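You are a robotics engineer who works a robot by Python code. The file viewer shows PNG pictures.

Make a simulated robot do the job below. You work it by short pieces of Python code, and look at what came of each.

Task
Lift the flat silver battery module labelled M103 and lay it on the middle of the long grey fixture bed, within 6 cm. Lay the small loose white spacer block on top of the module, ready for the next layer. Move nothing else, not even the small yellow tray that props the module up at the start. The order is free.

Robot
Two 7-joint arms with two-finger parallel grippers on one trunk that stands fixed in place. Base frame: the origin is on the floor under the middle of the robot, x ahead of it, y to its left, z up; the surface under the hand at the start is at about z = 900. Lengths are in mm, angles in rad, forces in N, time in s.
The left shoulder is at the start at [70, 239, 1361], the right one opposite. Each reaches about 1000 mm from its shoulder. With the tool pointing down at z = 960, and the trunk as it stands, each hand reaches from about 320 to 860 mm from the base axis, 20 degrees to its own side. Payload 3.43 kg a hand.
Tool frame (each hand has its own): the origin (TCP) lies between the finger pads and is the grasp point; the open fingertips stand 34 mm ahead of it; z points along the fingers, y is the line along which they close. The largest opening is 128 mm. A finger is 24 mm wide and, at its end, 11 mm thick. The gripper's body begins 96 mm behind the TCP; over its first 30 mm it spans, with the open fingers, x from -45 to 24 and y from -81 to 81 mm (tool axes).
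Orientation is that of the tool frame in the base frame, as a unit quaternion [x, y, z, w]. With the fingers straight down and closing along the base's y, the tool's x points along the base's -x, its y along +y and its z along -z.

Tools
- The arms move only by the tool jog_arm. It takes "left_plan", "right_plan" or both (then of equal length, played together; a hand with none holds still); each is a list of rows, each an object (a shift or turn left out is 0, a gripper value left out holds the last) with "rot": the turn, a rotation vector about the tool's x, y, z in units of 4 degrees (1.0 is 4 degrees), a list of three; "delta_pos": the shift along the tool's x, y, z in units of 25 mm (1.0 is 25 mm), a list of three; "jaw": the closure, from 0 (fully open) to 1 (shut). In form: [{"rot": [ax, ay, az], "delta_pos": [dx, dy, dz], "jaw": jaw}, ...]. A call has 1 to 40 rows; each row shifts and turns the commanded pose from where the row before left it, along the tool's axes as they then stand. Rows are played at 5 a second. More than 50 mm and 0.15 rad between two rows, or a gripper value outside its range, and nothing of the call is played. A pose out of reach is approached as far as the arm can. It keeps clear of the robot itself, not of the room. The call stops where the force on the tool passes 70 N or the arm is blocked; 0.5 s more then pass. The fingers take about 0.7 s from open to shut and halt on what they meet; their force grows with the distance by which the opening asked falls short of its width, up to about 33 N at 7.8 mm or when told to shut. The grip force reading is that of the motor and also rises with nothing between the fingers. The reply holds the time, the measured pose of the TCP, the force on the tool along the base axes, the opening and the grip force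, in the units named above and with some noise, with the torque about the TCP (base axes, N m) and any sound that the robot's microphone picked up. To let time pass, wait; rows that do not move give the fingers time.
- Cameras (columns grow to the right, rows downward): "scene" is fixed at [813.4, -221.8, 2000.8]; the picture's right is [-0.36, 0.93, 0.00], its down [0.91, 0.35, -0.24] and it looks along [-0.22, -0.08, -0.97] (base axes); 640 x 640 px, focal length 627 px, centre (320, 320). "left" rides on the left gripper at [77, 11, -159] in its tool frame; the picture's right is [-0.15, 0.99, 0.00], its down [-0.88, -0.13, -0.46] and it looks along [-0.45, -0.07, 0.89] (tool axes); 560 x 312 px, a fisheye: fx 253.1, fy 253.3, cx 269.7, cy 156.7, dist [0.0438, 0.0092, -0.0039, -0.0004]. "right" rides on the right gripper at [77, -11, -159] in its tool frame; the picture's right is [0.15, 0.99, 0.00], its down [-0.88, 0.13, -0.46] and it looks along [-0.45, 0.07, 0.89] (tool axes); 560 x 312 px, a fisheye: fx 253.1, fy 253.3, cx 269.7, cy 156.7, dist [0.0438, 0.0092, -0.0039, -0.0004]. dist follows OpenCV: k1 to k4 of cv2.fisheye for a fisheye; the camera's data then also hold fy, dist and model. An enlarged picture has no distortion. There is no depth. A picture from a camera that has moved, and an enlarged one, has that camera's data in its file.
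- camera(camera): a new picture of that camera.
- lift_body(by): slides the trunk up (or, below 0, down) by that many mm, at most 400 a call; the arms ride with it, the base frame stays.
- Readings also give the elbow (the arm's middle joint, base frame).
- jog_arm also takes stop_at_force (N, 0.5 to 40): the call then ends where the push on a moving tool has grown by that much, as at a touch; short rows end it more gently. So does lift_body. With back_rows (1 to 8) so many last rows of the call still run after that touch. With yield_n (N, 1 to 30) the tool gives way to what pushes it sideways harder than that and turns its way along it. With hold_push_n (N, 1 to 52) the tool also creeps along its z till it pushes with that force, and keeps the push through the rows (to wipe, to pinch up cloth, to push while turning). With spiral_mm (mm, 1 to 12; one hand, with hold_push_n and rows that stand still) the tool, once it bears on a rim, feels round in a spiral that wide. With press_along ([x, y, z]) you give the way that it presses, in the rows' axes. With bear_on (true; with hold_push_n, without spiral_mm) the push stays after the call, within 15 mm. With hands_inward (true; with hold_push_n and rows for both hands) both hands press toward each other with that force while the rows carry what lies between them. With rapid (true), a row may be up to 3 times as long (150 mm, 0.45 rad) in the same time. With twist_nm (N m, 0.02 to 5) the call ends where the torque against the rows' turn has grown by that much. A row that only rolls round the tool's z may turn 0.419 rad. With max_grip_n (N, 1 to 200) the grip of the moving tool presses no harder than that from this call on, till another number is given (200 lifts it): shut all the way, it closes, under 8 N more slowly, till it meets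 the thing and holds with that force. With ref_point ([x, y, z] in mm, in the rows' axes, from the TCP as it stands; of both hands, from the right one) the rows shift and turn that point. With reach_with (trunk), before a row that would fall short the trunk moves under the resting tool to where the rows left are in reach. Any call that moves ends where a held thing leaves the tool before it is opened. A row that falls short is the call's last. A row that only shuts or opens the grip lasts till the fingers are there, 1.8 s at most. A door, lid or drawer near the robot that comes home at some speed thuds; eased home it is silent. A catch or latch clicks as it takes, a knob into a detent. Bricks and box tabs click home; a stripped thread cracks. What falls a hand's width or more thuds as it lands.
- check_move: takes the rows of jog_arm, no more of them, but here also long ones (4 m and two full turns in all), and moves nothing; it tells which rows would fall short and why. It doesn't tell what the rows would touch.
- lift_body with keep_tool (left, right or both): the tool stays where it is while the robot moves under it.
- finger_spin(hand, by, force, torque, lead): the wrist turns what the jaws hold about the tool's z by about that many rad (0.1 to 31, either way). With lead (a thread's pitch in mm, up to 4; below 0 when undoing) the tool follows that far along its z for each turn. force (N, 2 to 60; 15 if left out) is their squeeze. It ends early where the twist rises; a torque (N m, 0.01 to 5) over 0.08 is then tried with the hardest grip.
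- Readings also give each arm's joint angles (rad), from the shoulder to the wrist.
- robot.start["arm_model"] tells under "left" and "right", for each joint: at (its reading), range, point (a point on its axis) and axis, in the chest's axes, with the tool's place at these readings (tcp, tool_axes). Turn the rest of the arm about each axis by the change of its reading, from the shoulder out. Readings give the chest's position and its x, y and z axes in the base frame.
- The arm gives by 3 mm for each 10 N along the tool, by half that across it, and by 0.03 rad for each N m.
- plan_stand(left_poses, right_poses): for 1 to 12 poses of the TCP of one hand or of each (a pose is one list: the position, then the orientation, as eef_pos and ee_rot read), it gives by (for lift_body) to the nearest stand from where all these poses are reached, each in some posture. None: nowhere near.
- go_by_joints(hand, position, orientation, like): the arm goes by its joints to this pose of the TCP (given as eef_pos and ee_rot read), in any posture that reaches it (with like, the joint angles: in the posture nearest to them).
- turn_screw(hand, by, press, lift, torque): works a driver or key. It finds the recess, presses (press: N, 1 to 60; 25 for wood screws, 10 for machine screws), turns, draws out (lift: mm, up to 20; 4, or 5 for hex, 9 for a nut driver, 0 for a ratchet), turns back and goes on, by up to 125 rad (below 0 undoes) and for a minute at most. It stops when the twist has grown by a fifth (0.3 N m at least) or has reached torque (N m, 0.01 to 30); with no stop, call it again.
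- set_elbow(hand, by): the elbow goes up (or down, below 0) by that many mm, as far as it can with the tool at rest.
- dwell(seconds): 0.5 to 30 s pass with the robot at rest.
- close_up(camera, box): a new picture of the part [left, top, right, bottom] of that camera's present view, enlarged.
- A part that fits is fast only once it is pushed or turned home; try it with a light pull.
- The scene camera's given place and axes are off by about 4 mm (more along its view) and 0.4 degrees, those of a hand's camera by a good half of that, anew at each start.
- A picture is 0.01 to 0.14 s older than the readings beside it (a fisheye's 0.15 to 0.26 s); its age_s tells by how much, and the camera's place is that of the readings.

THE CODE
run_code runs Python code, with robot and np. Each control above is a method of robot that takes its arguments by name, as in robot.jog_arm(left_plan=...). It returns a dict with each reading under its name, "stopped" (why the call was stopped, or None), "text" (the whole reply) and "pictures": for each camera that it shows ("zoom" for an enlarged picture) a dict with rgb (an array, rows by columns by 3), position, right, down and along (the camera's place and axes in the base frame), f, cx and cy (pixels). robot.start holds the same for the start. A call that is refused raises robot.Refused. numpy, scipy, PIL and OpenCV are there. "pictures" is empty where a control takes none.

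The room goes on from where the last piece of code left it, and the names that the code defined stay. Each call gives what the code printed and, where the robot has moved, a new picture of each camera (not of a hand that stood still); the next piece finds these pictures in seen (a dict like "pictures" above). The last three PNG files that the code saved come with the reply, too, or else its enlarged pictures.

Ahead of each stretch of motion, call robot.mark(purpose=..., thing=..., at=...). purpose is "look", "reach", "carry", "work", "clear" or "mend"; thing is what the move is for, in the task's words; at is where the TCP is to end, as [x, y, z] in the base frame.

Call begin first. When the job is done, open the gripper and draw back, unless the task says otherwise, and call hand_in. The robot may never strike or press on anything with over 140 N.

Request:
begin()

```text
The code runs in /workdir/runs/start0.
t: 0.0
left_eef_pos: [522.6, -4.5, 1207.5]
left_ee_rot: [0.0, 1.0, 0.001, -0.001]
left_contact_force: [0.0, 0.0, 0.2]
left_moment: [0.01, 0.03, 0.04]
left_finger_gap: 128.0
left_grip_force: 0.1
left_joint angles: [1.761, 0.298, -1.574, 1.855, -1.384, 1.569, -1.583]
left_elbow: [480.9, 334.2, 1442.7]
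right_eef_pos: [382.1, -465.9, 1149.3]
right_ee_rot: [0.0, 1.0, 0.001, -0.001]
right_contact_force: [-0.6, -0.4, -0.1]
right_moment: [0.02, -0.02, 0.02]
right_finger_gap: 128.3
right_grip_force: 0.1
right_joint angles: [1.152, 1.557, -1.063, 2.299, -1.518, 1.639, -2.4]
right_elbow: [109.0, -665.0, 1362.6]
trunk travel left (down, up): [-841.0, 99.0]
chest position: [4.1, -2.5, 1360.5]
chest axes: [[1.0, 0.0, -0.0033], [0.0, 1.0, 0.0018], [0.0033, -0.0018, 1.0]]
at 0 s; pictures: scene, right, left
```

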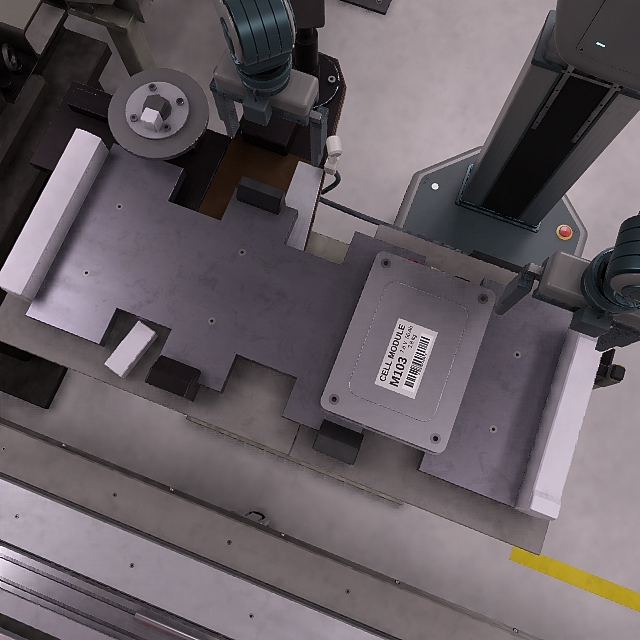

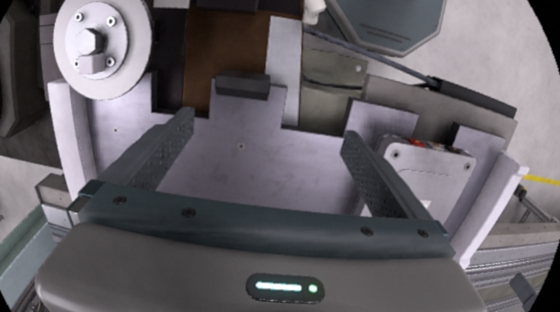

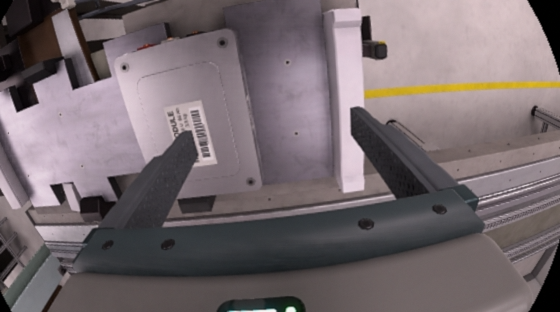

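```python
import numpy as np
from PIL import Image
print(robot.start.keys())
for k,v in robot.start.items():
    if k not in ('pictures','text'): print(k, v)
P=robot.start['pictures']
for k,v in P.items():
    print(k,{a:b for a,b in v.items() if a!='rgb'})
z=robot.close_up(camera='scene',box=[290,220,530,480])
print(z['text'])
Image.fromarray(z['pictures']['zoom']['rgb']).save('z1.png')
z1=z['pictures']['zoom']
print({a:b for a,b in z1.items() if a!='rgb'}, z1['rgb'].shape)
z2=robot.close_up(camera='scene',box=[80,290,220,430])['pictures']['zoom']
Image.fromarray(z2['rgb']).save('z2.png')
Image.fromarray(P['scene']['rgb']).resize((1280,1280),Image.LANCZOS).save('z0.png')
```

```text
dict_keys(['stopped', 'text', 't', 'left_eef_pos', 'left_ee_rot', 'left_contact_force', 'left_moment', 'left_finger_gap', 'left_grip_force', 'left_joint angles', 'left_elbow', 'right_eef_pos', 'right_ee_rot', 'right_contact_force', 'right_moment', 'right_finger_gap', 'right_grip_force', 'right_joint angles', 'right_elbow', 'trunk travel left (down, up)', 'chest position', 'chest axes', 'pictures', 'arm_model'])
stopped None
t 0.0
left_eef_pos [522.6, -4.5, 1207.5]
left_ee_rot [0.0, 1.0, 0.001, -0.001]
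left_contact_force [0.0, 0.0, 0.2]
left_moment [0.01, 0.03, 0.04]
left_finger_gap 128.0
left_grip_force 0.1
left_joint angles [1.761, 0.298, -1.574, 1.855, -1.384, 1.569, -1.583]
left_elbow [480.9, 334.2, 1442.7]
right_eef_pos [382.1, -465.9, 1149.3]
right_ee_rot [0.0, 1.0, 0.001, -0.001]
right_contact_force [-0.6, -0.4, -0.1]
right_moment [0.02, -0.02, 0.02]
right_finger_gap 128.3
right_grip_force 0.1
right_joint angles [1.152, 1.557, -1.063, 2.299, -1.518, 1.639, -2.4]
right_elbow [109.0, -665.0, 1362.6]
trunk travel left (down, up) [-841.0, 99.0]
chest position [4.1, -2.5, 1360.5]
chest axes [[1.0, 0.0, -0.0033], [0.0, 1.0, 0.0018], [0.0033, -0.0018, 1.0]]
arm_model {'left': {'at': [1.76156, 0.29793, -1.57376, 1.85598, -1.38317, 1.5694, -1.58319], 'range': [[-1.15192, 2.96706], [-0.40143, 2.56563], [-2.56563, 2.56563], [0.03491, 2.51327], [-2.86234, 2.86234], [-2.00713, 2.00713], [-3.00197, 3.00197]], 'point': [[65.5, 165.7, 0.3], [65.5, 241.9, 0.1], [186.1, 279.7, 23.8], [476.8, 336.6, 80.7], [510.2, 229.3, 87.1], [513.2, 0.4, 87.4], [513.5, 0.3, 32.4]], 'axis': [[0.0, -1.0, 0.0018], [-0.1929, 0.0018, 0.9812], [-0.938, -0.2939, -0.1838], [0.192, 0.0012, -0.9814], [-0.013, 0.9999, -0.0014], [0.9999, 0.013, 0.0056], [-0.0057, 0.0027, 1.0]], 'slides': [False, False, False, False, False, False, False], 'tcp': [514.5, -0.2, -148.6], 'tool_axes': [[-1.0, -0.0007, -0.0057], [-0.0006, 1.0, -0.0027], [0.0057, -0.0027, -1.0]]}, 'right': {'at': [1.15174, 1.55683, -1.06291, 2.29895, -1.51756, 1.63974, -2.3993], 'range': [[-1.15192, 2.96706], [-0.40143, 2.56563], [-2.56563, 2.56563], [0.03491, 2.51327], [-2.86234, 2.86234], [-2.00713, 2.00713], [-3.00197, 3.00197]], 'point': [[65.5, -160.8, 0.9], [65.5, -237.0, 1.0], [67.2, -365.5, 0.5], [103.5, -665.0, 2.4], [204.6, -616.4, 11.9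], [372.7, -461.9, 28.2], [373.0, -462.1, -26.8]], 'axis': [[0.0, -1.0, 0.0018], [-0.4039, -0.0016, -0.9148], [0.0128, -0.9999, -0.0039], [-0.0919, -0.005, 0.9958], [0.7347, 0.6747, 0.0712], [-0.6761, 0.7368, -0.0053], [0.0053, -0.0024, -1.0]], 'slides': [False, False, False, False, False, False, False], 'tcp': [374.0, -462.5, -207.8], 'tool_axes': [[-1.0, -0.0002, -0.0053], [-0.0002, 1.0, -0.0024], [0.0053, -0.0024, -1.0]]}}
scene {'position': array([ 813.4, -221.8, 2000.8]), 'right': array([-0.3584,  0.9336,  0.    ]), 'down': array([ 0.9071,  0.3482, -0.2365]), 'along': array([-0.2208, -0.0847, -0.9716]), 'f': 627.4, 'cx': 320.0, 'cy': 320.0, 'age_s': 0.05}
right {'position': array([ 305. , -477.2, 1308.3]), 'right': array([-1.467e-01,  9.892e-01,  2.000e-04]), 'down': array([0.8808, 0.1306, 0.4553]), 'along': array([ 0.4503,  0.067 , -0.8904]), 'f': 253.1, 'cx': 269.7, 'cy': 156.7, 'fy': 253.3, 'dist': array([ 0.0438,  0.0092, -0.0039, -0.0004]), 'model': 'fisheye', 'age_s': 0.214}
left {'position': array([ 446.6,    6.5, 1368.5]), 'right': array([0.1461, 0.9893, 0.0016]), 'down': array([ 0.8801, -0.1307,  0.4564]), 'along': array([ 0.4517, -0.0653, -0.8898]), 'f': 253.1, 'cx': 269.7, 'cy': 156.7, 'fy': 253.3, 'dist': array([ 0.0438,  0.0092, -0.0039, -0.0004]), 'model': 'fisheye', 'age_s': 0.231}
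2.46 times; it has an f, cx and cy of its own
{'position': array([ 813.4, -221.8, 2000.8]), 'right': array([-0.3584,  0.9336,  0.    ]), 'down': array([ 0.9071,  0.3482, -0.2365]), 'along': array([-0.2208, -0.0847, -0.9716]), 'f': 1544.3, 'cx': 98.5, 'cy': 246.2, 'age_s': 0.05} (640, 640, 3)
at 0 s; pictures: z1.png, z2.png, z0.png
```

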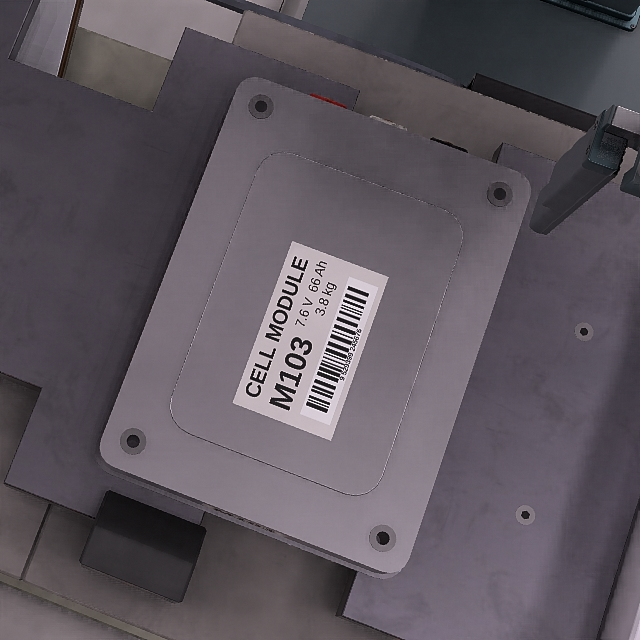

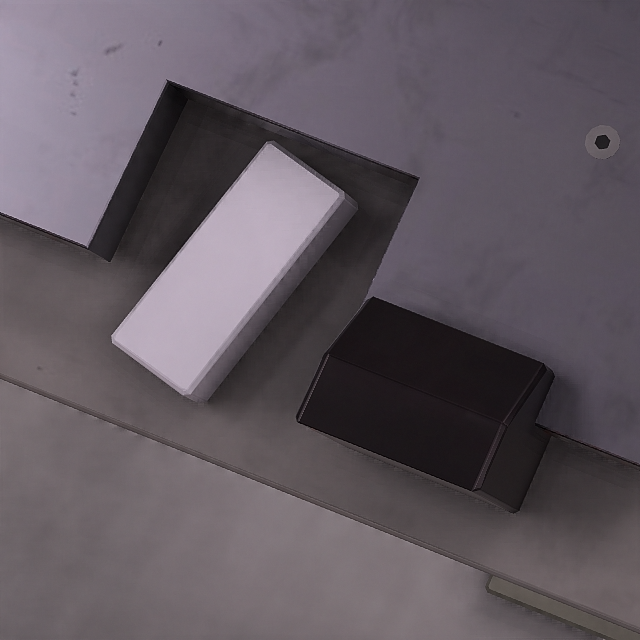

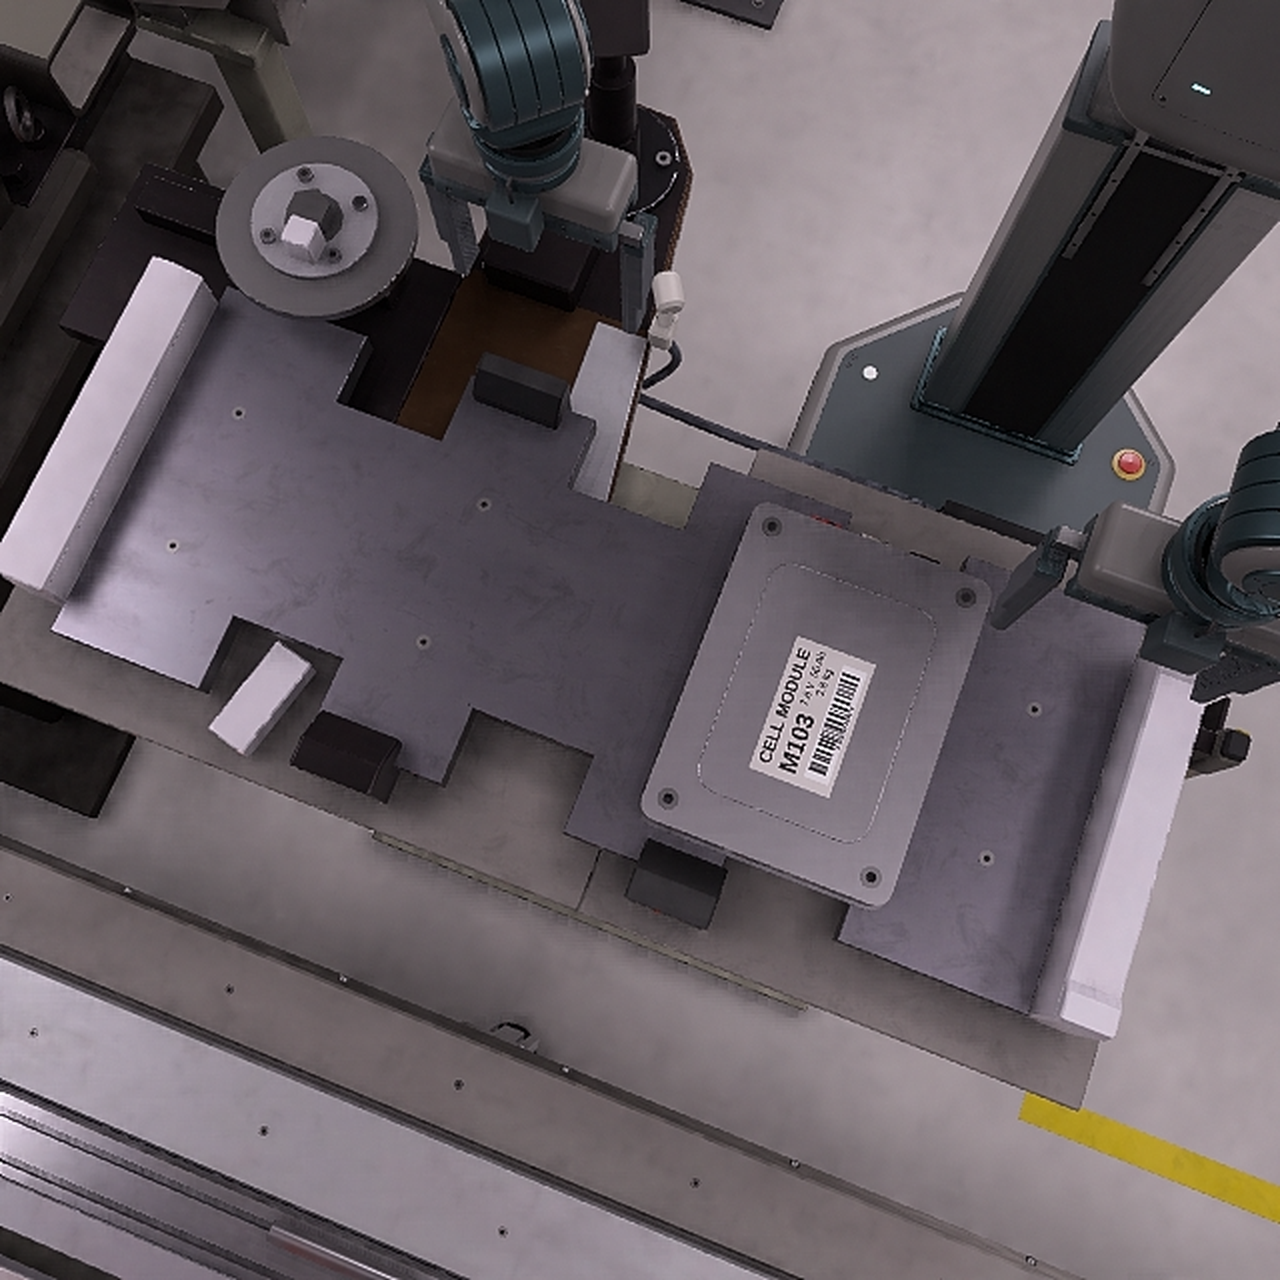

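```python
def cu(cam,box,name):
    z=robot.close_up(camera=cam,box=box)['pictures']['zoom']
    Image.fromarray(z['rgb']).save(name)
    return z
za=cu('scene',[365,305,455,405],'a.png')
zb=cu('right',[350,110,500,240],'b.png')
zc=cu('left',[90,10,290,220],'c.png')
for z in (za,zb,zc): print({a:b for a,b in z.items() if a!='rgb'}, z['rgb'].shape)
```

```text
{'position': array([ 813.4, -221.8, 2000.8]), 'right': array([-0.3584,  0.9336,  0.    ]), 'down': array([ 0.9071,  0.3482, -0.2365]), 'along': array([-0.2208, -0.0847, -0.9716]), 'f': 4015.2, 'cx': -256.0, 'cy': 96.0, 'age_s': 0.05} (640, 640, 3)
{'position': array([ 305. , -477.2, 1308.3]), 'right': array([-1.467e-01,  9.892e-01,  2.000e-04]), 'down': array([0.8808, 0.1306, 0.4553]), 'along': array([ 0.4503,  0.067 , -0.8904]), 'f': 602.2, 'cx': -197.4, 'cy': 217.3, 'age_s': 0.214} (560, 560, 3)
{'position': array([ 446.6,    6.5, 1368.5]), 'right': array([0.1461, 0.9893, 0.0016]), 'down': array([ 0.8801, -0.1307,  0.4564]), 'along': array([ 0.4517, -0.0653, -0.8898]), 'f': 524.2, 'cx': 503.6, 'cy': 403.0, 'age_s': 0.231} (560, 560, 3)
at 0 s; pictures: a.png, b.png, c.png
```

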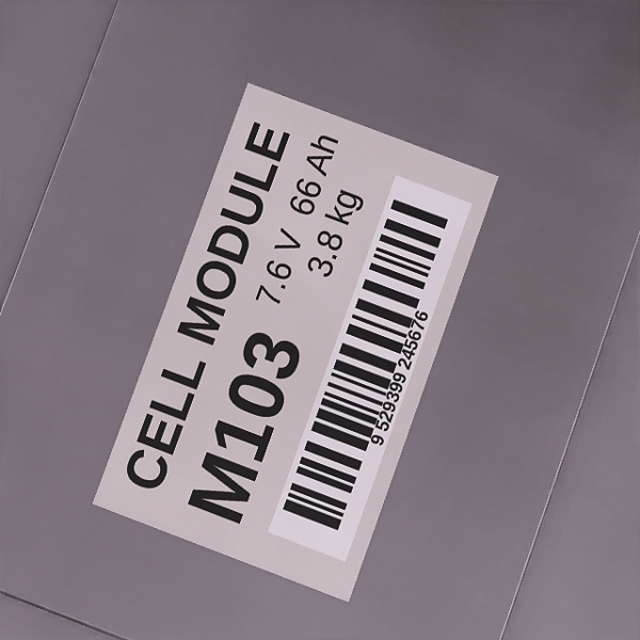

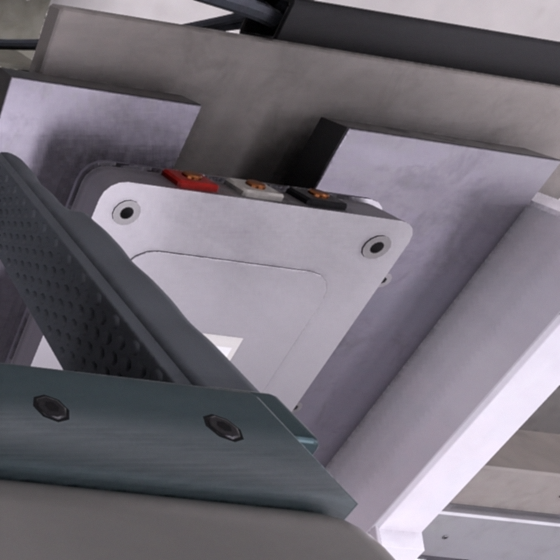

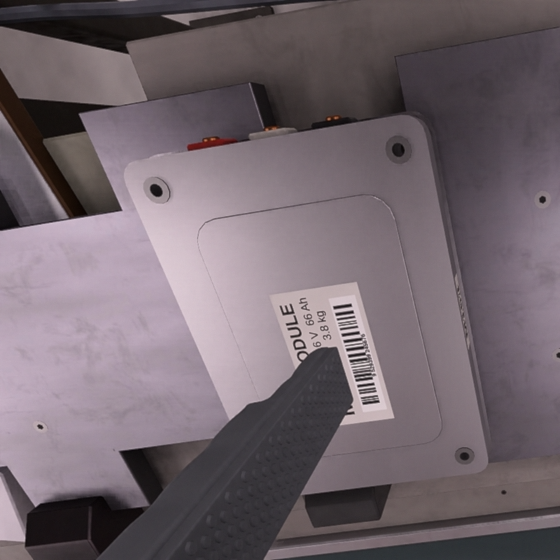

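```python
import cv2
def ray(c,u,v):
    if c.get('model')=='fisheye':
        K=np.array([[c['f'],0,c['cx']],[0,c['fy'],c['cy']],[0,0,1.]])
        xd=(u-c['cx'])/c['f']; yd=(v-c['cy'])/c['fy']
        rd=np.hypot(xd,yd); th=rd
        k=c['dist']
        for _ in range(30):
            t2=th*th
            th=rd/(1+k[0]*t2+k[1]*t2**2+k[2]*t2**3+k[3]*t2**4)
        d=np.sin(th)*(xd/rd*c['right']+yd/rd*c['down'])+np.cos(th)*c['along']
    else:
        d=(u-c['cx'])/c['f']*c['right']+(v-c['cy'])/c['f']*c['down']+c['along']
    return np.array(c['position'],float), d/np.linalg.norm(d)
def tri(*obs):
    A=np.zeros((3,3));b=np.zeros(3);R=[ray(*o) for o in obs]
    for p,d in R:
        M=np.eye(3)-np.outer(d,d);A+=M;b+=M@p
    X=np.linalg.solve(A,b)
    return X.round(1),[round(float(np.linalg.norm(np.cross(X-p,d))),1) for p,d in R]
def onz(c,u,v,z):
    p,d=ray(c,u,v);return (p+d*(z-p[2])/d[2]).round(1)
def proj(c,X):
    X=np.array(X,float)-c['position']
    x,y,z=X@c['right'],X@c['down'],X@c['along']
    if c.get('model')=='fisheye':
        r=np.hypot(x,y);th=np.arctan2(r,z);k=c['dist'];t2=th*th
        td=th*(1+k[0]*t2+k[1]*t2**2+k[2]*t2**3+k[3]*t2**4)
        return np.array([c['cx']+c['f']*td*x/r,c['cy']+c['fy']*td*y/r])
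    return np.array([c['cx']+c['f']*x/z,c['cy']+c['f']*y/z])
print('A',tri((z1,260,106),(zc,156,190),(zb,126,212)))
print('B',tri((z1,499,194),(zc,398,149),(zb,376,246)))
print('C',tri((z1,383,538),(zc,464,456)))
print('bed screw',tri((z1,584,331),(zc,542,199)))
print('bed screw2',tri((z1,525,515),(zc,559,355)))
S=P['scene']
print('bed screw3',tri((S,211.5,320.7),(zc,40,426)))
print('bed corner',tri((z1,186,28),(zc,80,113)))
print('bed corner',tri((z1,501,143),(zc,396,56),(zb,349,128)))
zd=cu('right',[40,0,340,230],'a.png')
ze=cu('scene',[0,90,320,410],'b.png')
zf=cu('left',[230,0,430,220],'c.png')
```

```text
A (array([ 444.3, -244.5,  963.8]), [3.4, 1.2, 2.6])
B (array([444.6, -67. , 960.4]), [3.7, 0.6, 3.2])
C (array([696.5, -66.2, 970.1]), [0.4, 0.4])
bed screw (array([498.4,  31.5, 907.2]), [0.1, 0.1])
bed screw2 (array([638.5,  31.5, 905.7]), [0.5, 0.5])
bed screw3 (array([ 637.1, -497.6,  905.7]), [1.9, 1.9])
bed corner (array([ 383.2, -315.9,  904.4]), [1.3, 1.3])
bed corner (array([382.9, -66.4, 894.9]), [3.1, 0.7, 3.5])
at 0 s; pictures: a.png, b.png, c.png
```

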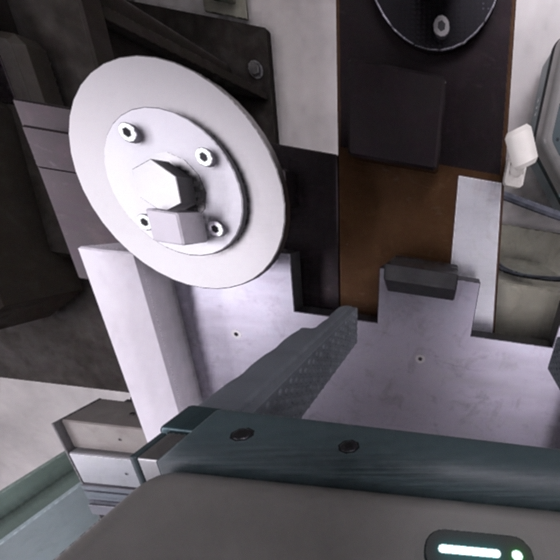

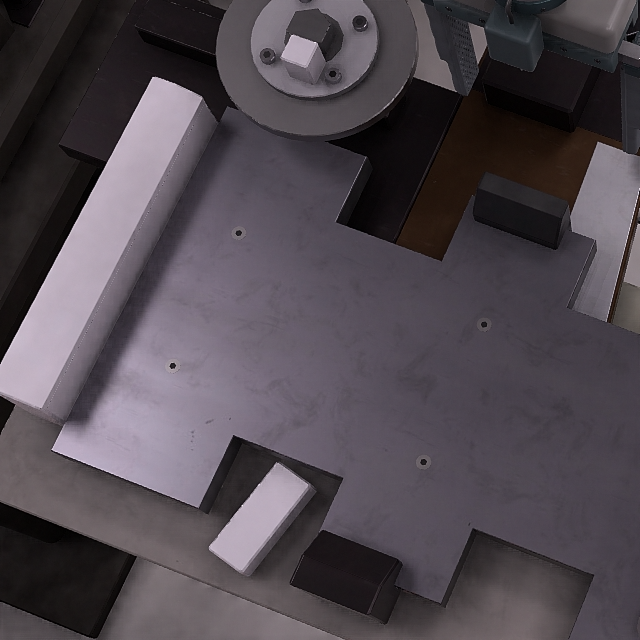

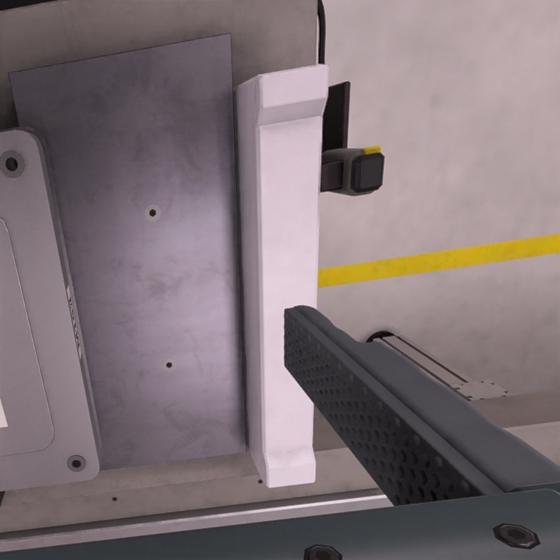

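```python
def ortho(c,z,x0,x1,y0,y1,s=1.0,grid=50):
    # image: right=+y, down=+x
    ys=np.arange(y0,y1,1/s);xs=np.arange(x0,x1,1/s)
    Y,X=np.meshgrid(ys,xs)
    Pn=np.stack([X,Y,np.full_like(X,z)],-1)-c['position']
    x,y,zz=Pn@c['right'],Pn@c['down'],Pn@c['along']
    if c.get('model')=='fisheye':
        r=np.hypot(x,y);th=np.arctan2(r,zz);k=c['dist'];t2=th*th
        td=th*(1+k[0]*t2+k[1]*t2**2+k[2]*t2**3+k[3]*t2**4)
        u=c['cx']+c['f']*td*x/r;v=c['cy']+c['fy']*td*y/r
    else:
        u=c['cx']+c['f']*x/zz;v=c['cy']+c['f']*y/zz
    im=cv2.remap(c['rgb'],u.astype(np.float32),v.astype(np.float32),cv2.INTER_CUBIC)
    im=np.ascontiguousarray(im)
    if grid:
        ov=im.copy()
        for gx in range(int(np.ceil(x0/grid))*grid,int(x1),grid):
            cv2.line(ov,(0,int((gx-x0)*s)),(im.shape[1],int((gx-x0)*s)),(0,255,0),1)
        for gy in range(int(np.ceil(y0/grid))*grid,int(y1),grid):
            cv2.line(ov,(int((gy-y0)*s),0),(int((gy-y0)*s),im.shape[0]),(0,255,0),1)
        im=cv2.addWeighted(im,0.75,ov,0.25,0)
        for gx in range(int(np.ceil(x0/grid))*grid,int(x1),grid):
            cv2.putText(im,str(gx),(2,int((gx-x0)*s)-2),0,0.4,(255,255,0),1)
        for gy in range(int(np.ceil(y0/grid))*grid,int(y1),grid):
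            cv2.putText(im,str(gy),(int((gy-y0)*s)+2,12),0,0.4,(255,255,0),1)
    return im
Image.fromarray(ortho(S,903,150,900,-950,250,1.2)).save('a.png')
zg=cu('scene',[100,60,220,180],'b.png')
zh=cu('left',[0,40,150,250],'c.png')
```

```text
at 0 s; pictures: a.png, b.png, c.png
```

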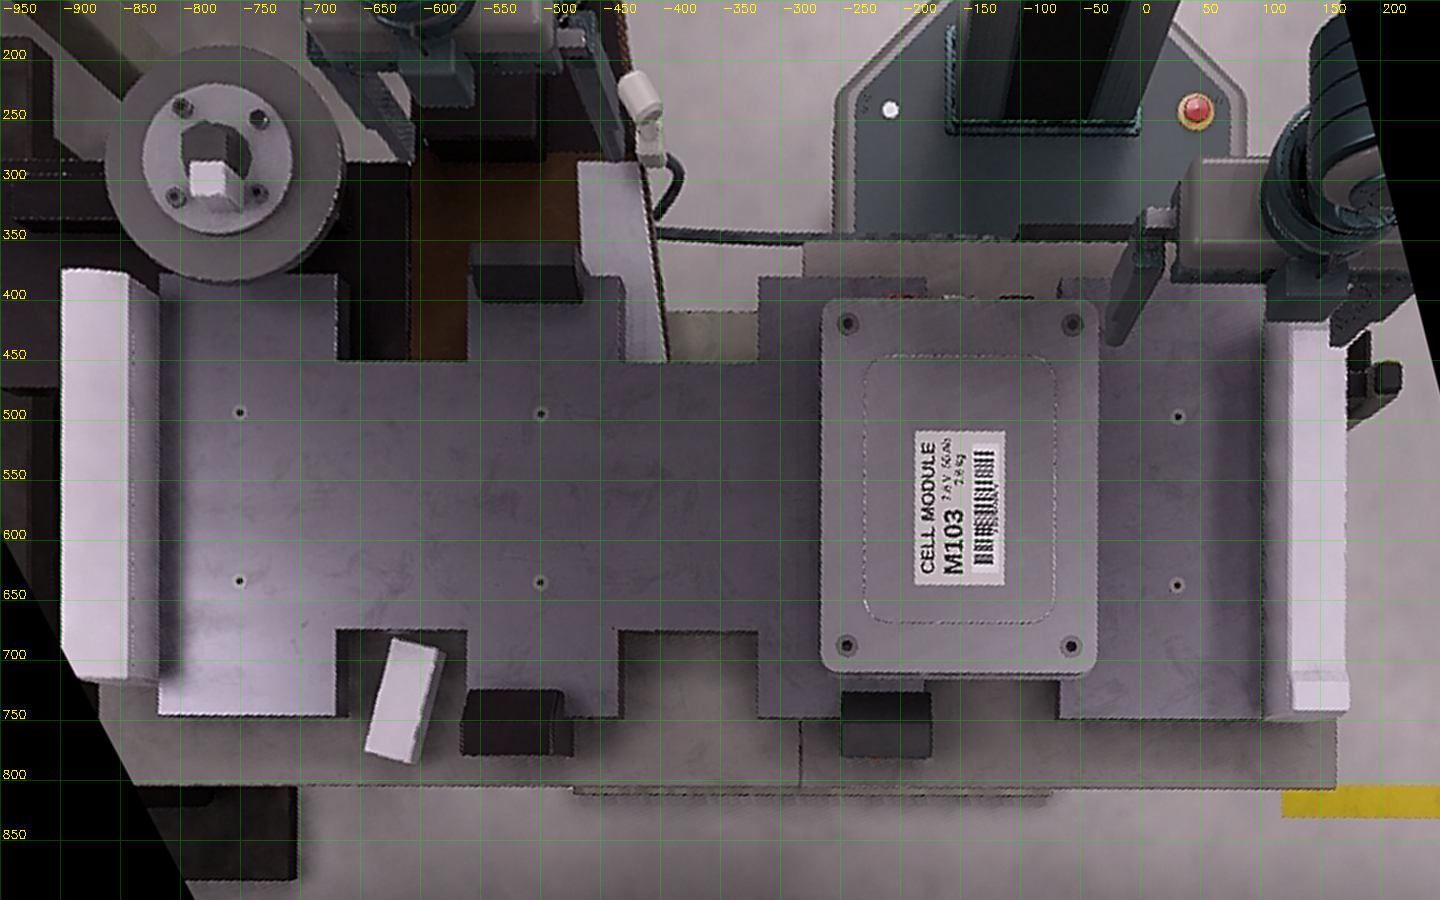

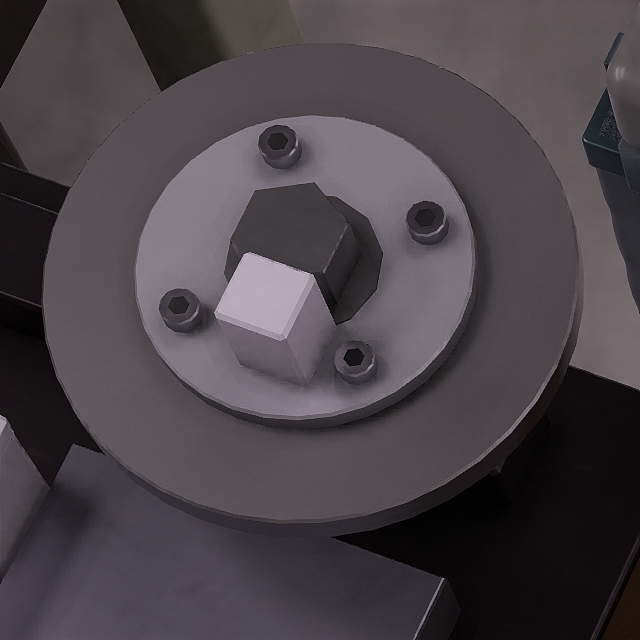

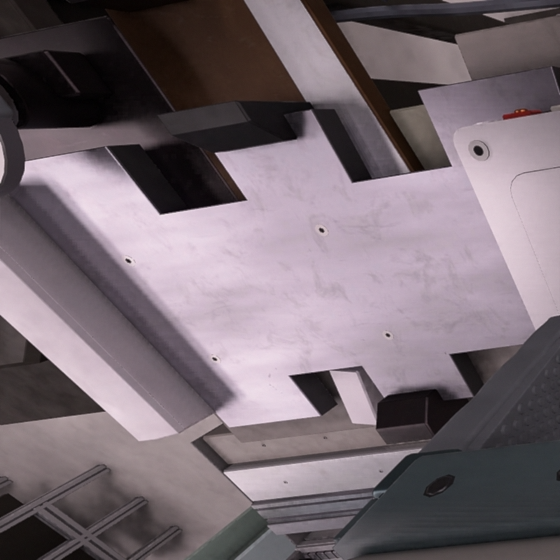

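```python
zi=cu('right',[370,122,430,182],'a.png')
zj=cu('right',[425,128,485,188],'b.png')
zk=cu('left',[205,20,275,130],'c.png')
for z in (zi,zj,zk): print({a:b for a,b in z.items() if a!='rgb'}, z['rgb'].shape)
```

```text
{'position': array([ 305. , -477.2, 1308.3]), 'right': array([-1.467e-01,  9.892e-01,  2.000e-04]), 'down': array([0.8808, 0.1306, 0.4553]), 'along': array([ 0.4503,  0.067 , -0.8904]), 'f': 1826.7, 'cx': -758.7, 'cy': 318.6, 'age_s': 0.214} (560, 560, 3)
{'position': array([ 305. , -477.2, 1308.3]), 'right': array([-1.467e-01,  9.892e-01,  2.000e-04]), 'down': array([0.8808, 0.1306, 0.4553]), 'along': array([ 0.4503,  0.067 , -0.8904]), 'f': 1409.8, 'cx': -971.8, 'cy': 270.5, 'age_s': 0.214} (560, 560, 3)
{'position': array([ 446.6,    6.5, 1368.5]), 'right': array([0.1461, 0.9893, 0.0016]), 'down': array([ 0.8801, -0.1307,  0.4564]), 'along': array([ 0.4517, -0.0653, -0.8898]), 'f': 1127.6, 'cx': 427.6, 'cy': 679.1, 'age_s': 0.231} (560, 560, 3)
at 0 s; pictures: a.png, b.png, c.png
```

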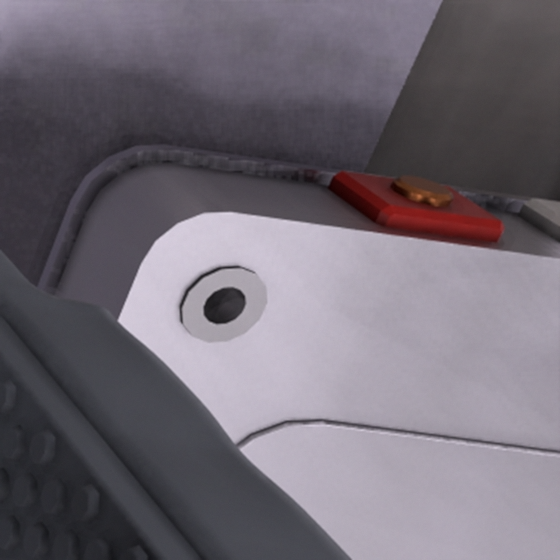

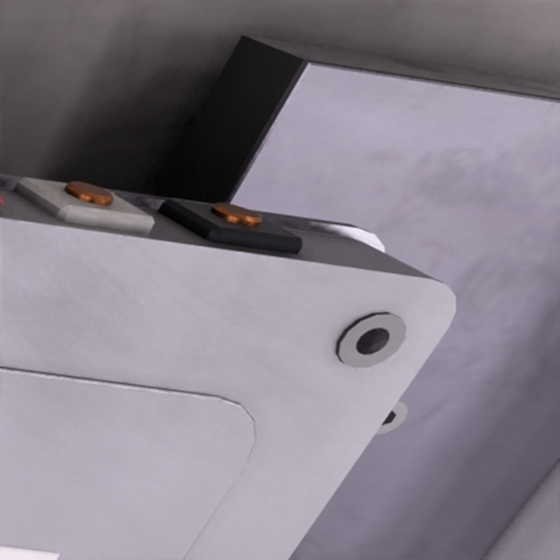

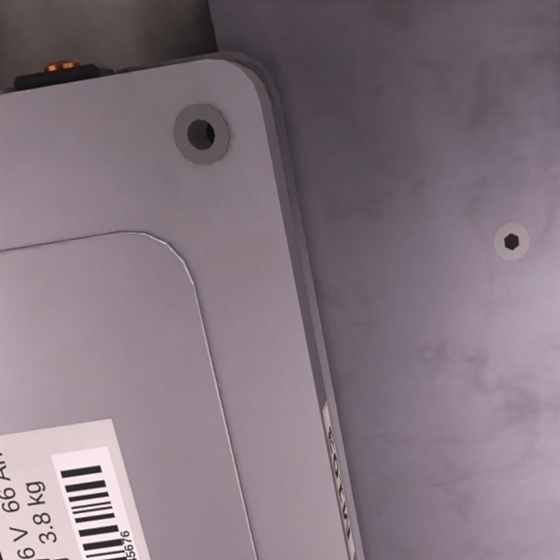

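```python
def onplane(c,u,v,axis,val):
    p,d=ray(c,u,v);return (p+d*(val-p[axis])/d[axis]).round(1)
for zt in (960,964):
    print('top',zt)
    t=onz(zi,300,219,zt);print(' -x edge',t, 'flange inner',onplane(zi,230,169,0,t[0]),'flange outer',onplane(zi,230,155,0,t[0]-3))
    t=onz(zi,130,290,zt);print(' -y edge',t, 'flange inner',onplane(zi,70,260,1,t[1]),'flange outer',onplane(zi,55,250,1,t[1]-3))
    t=onz(zk,297,280,zt);print(' +y edge',t,'flange inner',onplane(zk,306,280,1,t[1]),'flange outer',onplane(zk,314,280,1,t[1]+3))
    for nm,uv in dict(a=(165,270),b=(478,370),c=(250,508),d=(400,133)).items(): print(nm,onz(z1,*uv,zt))
# block
print(tri((z2,269,142),(zh,330,371)))
print(tri((z2,346,193),(zh,357,371)))
print(tri((z2,111,341),(zh,355,420)))
print('notch', tri((z2,167,81),(zh,290,375)), tri((z2,88,247),(zh,322,417)))
print('screws',tri((ze,484,324),(zh,321,230),(zd,420,358)),tri((ze,238,233),(zh,128,260),(zd,236,334)),tri((ze,172,366),(zh,214,358)),tri((ze,423,462),(zh,388,335)))
zl=cu('left',[50,170,120,225],'a.png')
zm=cu('scene',[305,380,465,480],'b.png')
zn=cu('scene',[95,305,175,385],'c.png')
```

```text
top 960
 -x edge [ 425.7 -236.2  960. ] flange inner [ 425.7 -238.2  933.6] flange outer [ 422.7 -239.1  933. ]
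 -y edge [ 446.7 -265.2  960. ] flange inner [ 452.3 -265.2  933.3] flange outer [ 451.3 -268.2  931.1]
 +y edge [494.5 -45.4 960. ] flange inner [498.  -45.4 934.4] flange outer [498.3 -42.4 935.3]
a [ 576.2 -263.6  960. ]
b [565.3 -40.4 960. ]
c [ 708.3 -154.   960. ]
d [ 423.7 -143.2  960. ]
top 964
 -x edge [ 424.4 -239.   964. ] flange inner [ 424.4 -240.7  937.6] flange outer [ 421.4 -241.7  937.2]
 -y edge [ 445.1 -267.6  964. ] flange inner [ 450.7 -267.6  937.5] flange outer [ 449.6 -270.6  935.4]
 +y edge [494.  -44.9 964. ] flange inner [497.5 -44.9 938.6] flange outer [497.8 -41.9 939.8]
a [ 577.1 -263.4  964. ]
b [566.2 -41.1 964. ]
c [ 708.7 -154.2  964. ]
d [ 425.2 -143.5  964. ]
(array([ 684. , -622.6,  894.2]), [2.9, 2.9])
(array([ 691. , -586.6,  892.6]), [2.0, 2.0])
(array([ 777.6, -650.4,  885.4]), [1.9, 1.9])
notch (array([ 677. , -667.2,  904.4]), [2.7, 2.7]) (array([ 749.2, -665.3,  907.7]), [3.2, 3.2])
screws (array([ 496.9, -498.9,  903.8]), [1.9, 2.7, 1.3]) (array([ 497. , -746.6,  904.9]), [2.9, 2.2, 1.8]) (array([ 636.9, -748. ,  905.1]), [1.9, 1.9]) (array([ 637.8, -497.2,  906.1]), [1.9, 1.9])
at 0 s; pictures: a.png, b.png, c.png
```

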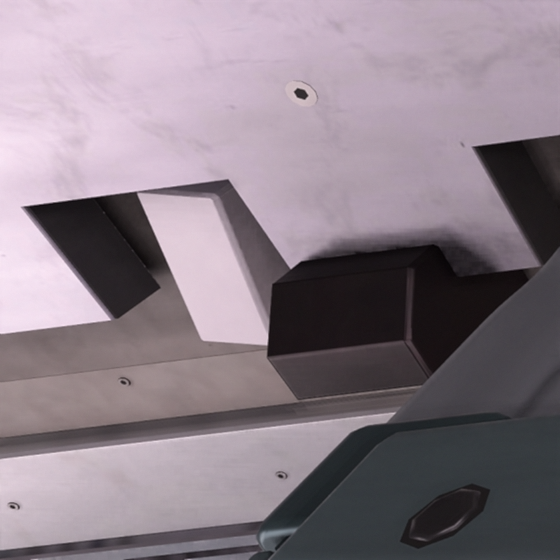

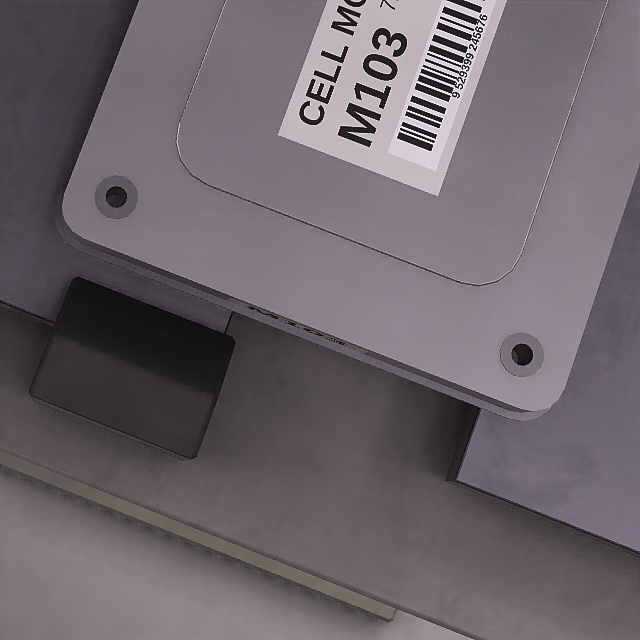

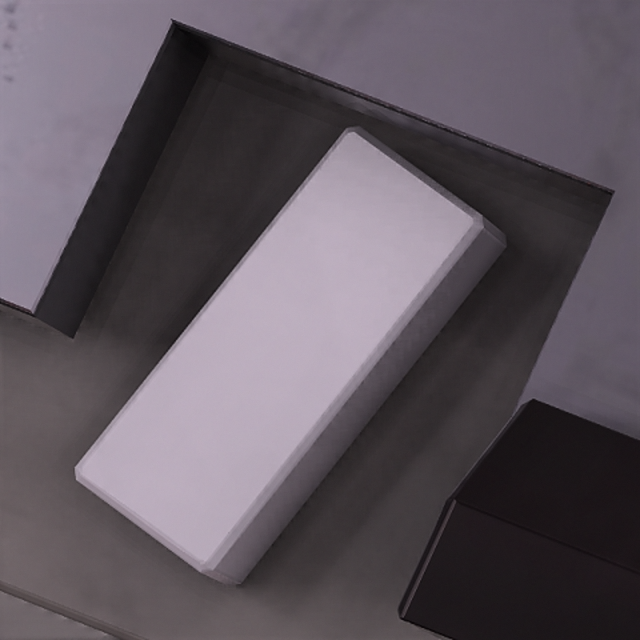

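```python
from scipy.spatial.transform import Rotation as Rot, Slerp
zo=cu('scene',[200,0,400,200],'a.png')
zp=cu('right',[170,0,350,110],'b.png')
zq=cu('scene',[480,190,640,370],'c.png')
def Rtool(zdir,xhint):
    z=np.array(zdir,float);z/=np.linalg.norm(z)
    x=np.array(xhint,float);x-=z*(x@z);x/=np.linalg.norm(x)
    return Rot.from_matrix(np.stack([x,np.cross(z,x),z],1))
th=np.radians(30)
RL=Rtool([0,-np.sin(th),-np.cos(th)],[0,-1,0])
RR=Rtool([0,np.sin(th),-np.cos(th)],[0,1,0])
pose=lambda p,R:list(map(float,p))+list(map(float,R.as_quat()))
print(robot.plan_stand(left_poses=[pose([566,-15,975],RL),pose([566,-235,945],RL)],right_poses=[pose([566,-295,975],RR),pose([566,-510,945],RR)])['text'])
for t in (0,15,25,35):
    a=np.radians(t);u=np.array([np.cos(np.radians(-15)),np.sin(np.radians(-15)),0])
    RB=Rtool(u*np.sin(a)+np.array([0,0,-np.cos(a)]),-u)
    print(t,robot.plan_stand(right_poses=[pose([730,-617,905],RB),pose([730,-617,1000],RB),pose([566,-370,970],RB)])['text'])
```

```text
by: -200.0
0 by: None
15 by: -100.0
25 by: -200.0
35 by: -200.0
at 0 s; pictures: scene, a.png, b.png, c.png
```

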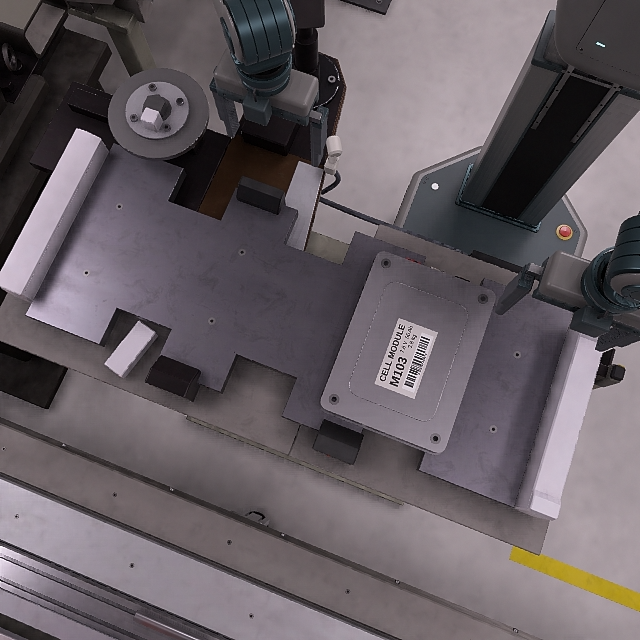

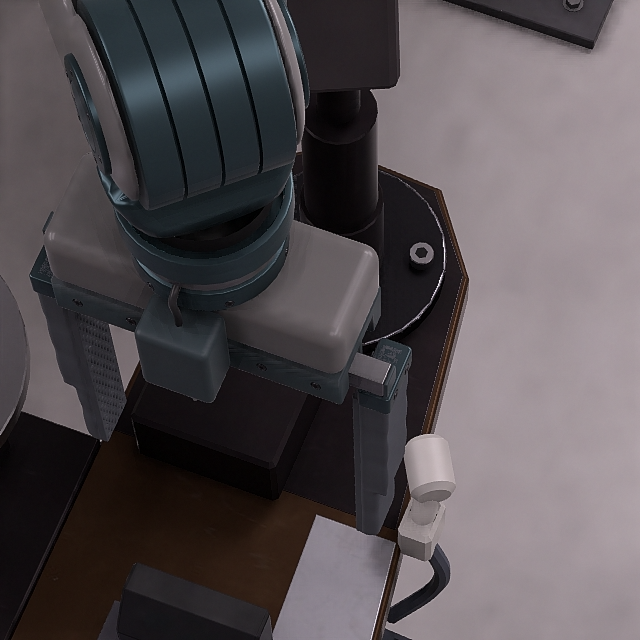

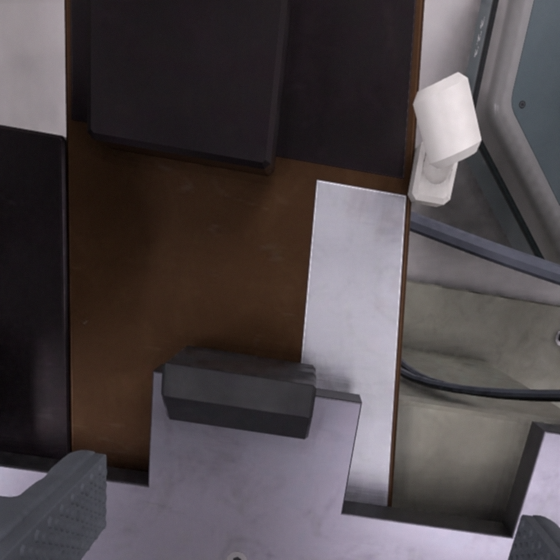

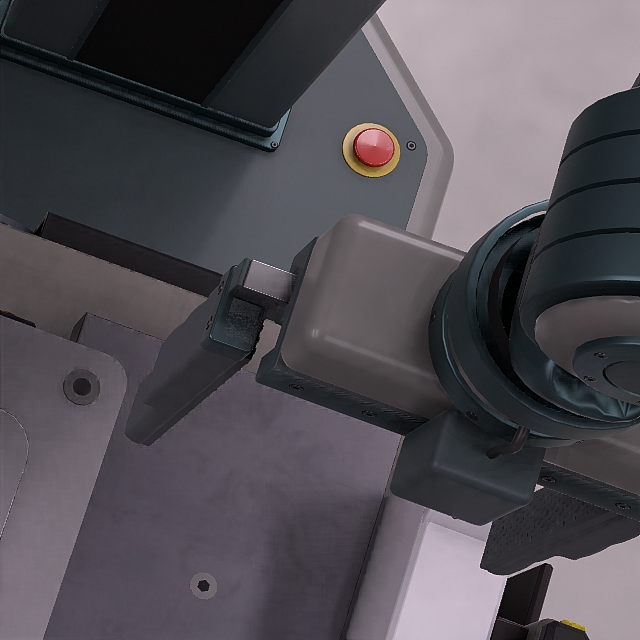

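```python
print('post bolt',tri((zo,421,255),(zd,441,27)))
print('white thing',tri((zo,432,487),(zp,447,150)))
print('black box corner',tri((zo,268,468),(zp,272,165)),tri((zo,133,418),(zp,90,133)))
print('near stop',tri((zo,135,564),(zp,165,366)))
print('disc bolts',tri((zg,278,143),(zd,126,131)),tri((zg,425,216),(zd,203,156)))
print('disc cube',tri((zg,246,253),(zd,147,210)),tri((zg,315,276),(zd,178,214)))
print('end stop',tri((ze,155,77),(zd,80,249)))
for z in (870,900,1000,1100,1200,1300):
    print(z,'post base',onz(zo,340,255,z),'post top',onz(zo,335,110,z),'box corner',onz(zo,398,85,z),onz(zo,398,0,z))
print(robot.check_move.__doc__)
print(robot.jog_arm.__doc__)
```

```text
post bolt (array([ 189.7, -473.4, 1021.9]), [32.1, 32.1])
white thing (array([ 249.4, -412.5,  908.3]), [5.1, 5.1])
black box corner (array([ 272.9, -502.8,  915.9]), [0.5, 0.5]) (array([ 272.7, -590.7,  918.7]), [0.4, 0.4])
near stop (array([ 371.4, -544.6,  945.4]), [0.4, 0.4])
disc bolts (array([ 288.9, -747.8,  993.6]), [2.8, 2.8]) (array([ 297.8, -688. ,  997.2]), [2.6, 2.6])
disc cube (array([ 342.6, -727.4, 1017.8]), [3.2, 3.2]) (array([ 342.1, -702.6, 1018.3]), [2.9, 2.9])
end stop (array([ 398.6, -859.2,  955.8]), [3.7, 3.7])
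870 post base [  94.1 -528.   870. ] post top [  -4.7 -570.   870. ] box corner [ -37.1 -538.4  870. ] [ -98.1 -561.7  870. ]
900 post base [ 113.2 -519.8  900. ] post top [  17.  -560.7  900. ] box corner [ -14.5 -530.   900. ] [ -74.  -552.7  900. ]
1000 post base [ 176.8 -492.8 1000. ] post top [  89.3 -530.  1000. ] box corner [  60.7 -502.  1000. ] [   6.6 -522.6 1000. ]
1100 post base [ 240.4 -465.7 1100. ] post top [ 161.7 -499.2 1100. ] box corner [ 135.9 -474.  1100. ] [  87.3 -492.6 1100. ]
1200 post base [ 304.  -438.6 1200. ] post top [ 234.  -468.4 1200. ] box corner [ 211.1 -446.  1200. ] [ 167.9 -462.5 1200. ]
1300 post base [ 367.6 -411.5 1300. ] post top [ 306.4 -437.6 1300. ] box corner [ 286.3 -418.  1300. ] [ 248.5 -432.5 1300. ]
None
None
at 0 s; pictures: none, as the robot has not moved
```

```python
AM=robot.start['arm_model']
def fk(h,q,chest=None):
    m=AM[h];T=np.eye(4);pts=[]
    for i in range(7):
        p=np.array(m['point'][i]);a=np.array(m['axis'][i]);a=a/np.linalg.norm(a)
        pts.append((T@np.r_[p,1])[:3])
        R=Rot.from_rotvec(a*(q[i]-m['at'][i])).as_matrix()
        M=np.eye(4);M[:3,:3]=R;M[:3,3]=p-R@p;T=T@M
    tcp=(T@np.r_[m['tcp'],1])[:3];Rt=T[:3,:3]@np.array(m['tool_axes']).T
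    C=np.array(robot.start['chest axes']).T;c=np.array(robot.start['chest position'] if chest is None else chest)
    return c+C@tcp,C@Rt,np.array([c+C@p for p in pts])
print(fk('left',robot.start['left_joint angles']))
def rows_from(p0,R0,poses,jaws=None):
    rows=[];p=np.array(p0,float);R=R0
    for i,(p1,R1) in enumerate(poses):
        d=R.inv().apply(np.array(p1)-p)/25
        r=(R.inv()*R1).as_rotvec()/np.radians(4)
        row={'rot':[float(x) for x in r],'delta_pos':[float(x) for x in d]}
        if jaws is not None: row['jaw']=float(jaws[i] if hasattr(jaws,'__len__') else jaws)
        rows.append(row);p=np.array(p1,float);R=R1
    return rows
def cur(r,h): return np.array(r[h+'_eef_pos']),Rot.from_quat(r[h+'_ee_rot'])
st=robot.start
for tdeg in (15,22,30):
    th=np.radians(tdeg)
    RL=Rtool([0,-np.sin(th),-np.cos(th)],[0,-1,0]);RR=Rtool([0,np.sin(th),-np.cos(th)],[0,1,0])
    L=rows_from(*cur(st,'left'),[([566,5,1060],RL),([566,-20,975],RL),([566,-20,1005],RL),([566,-235,1005],RL),([566,-235,945],RL)])
    Rr=rows_from(*cur(st,'right'),[([566,-320,1060],RR),([566,-290,975],RR),([566,-290,1005],RR),([566,-505,1005],RR),([566,-505,945],RR)])
    r=robot.check_move(left_plan=L,right_plan=Rr)
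    print(tdeg,r['text'])
```

```text
(array([ 518.56329335,   -2.44869002, 1209.93040129]), array([[-1.00001661, -0.00187194,  0.00260905],
       [-0.00195391,  1.00000291, -0.00125871],
       [-0.00260847, -0.00126015, -1.00002276]]), array([[  69.60099   ,  163.19946   , 1360.88211   ],
       [  69.60029481,  239.39982   , 1360.81927013],
       [ 190.28897748,  277.16576431, 1384.12124626],
       [ 481.20565469,  333.9841095 , 1439.99299587],
       [ 514.74589065,  226.70840075, 1446.06569585],
       [ 517.99279472,   -2.18878006, 1445.93557918],
       [ 518.12274054,   -2.20952357, 1390.93443893]]))
15 every row is in reach
22 every row is in reach
30 every row is in reach
at 0 s; pictures: scene
```

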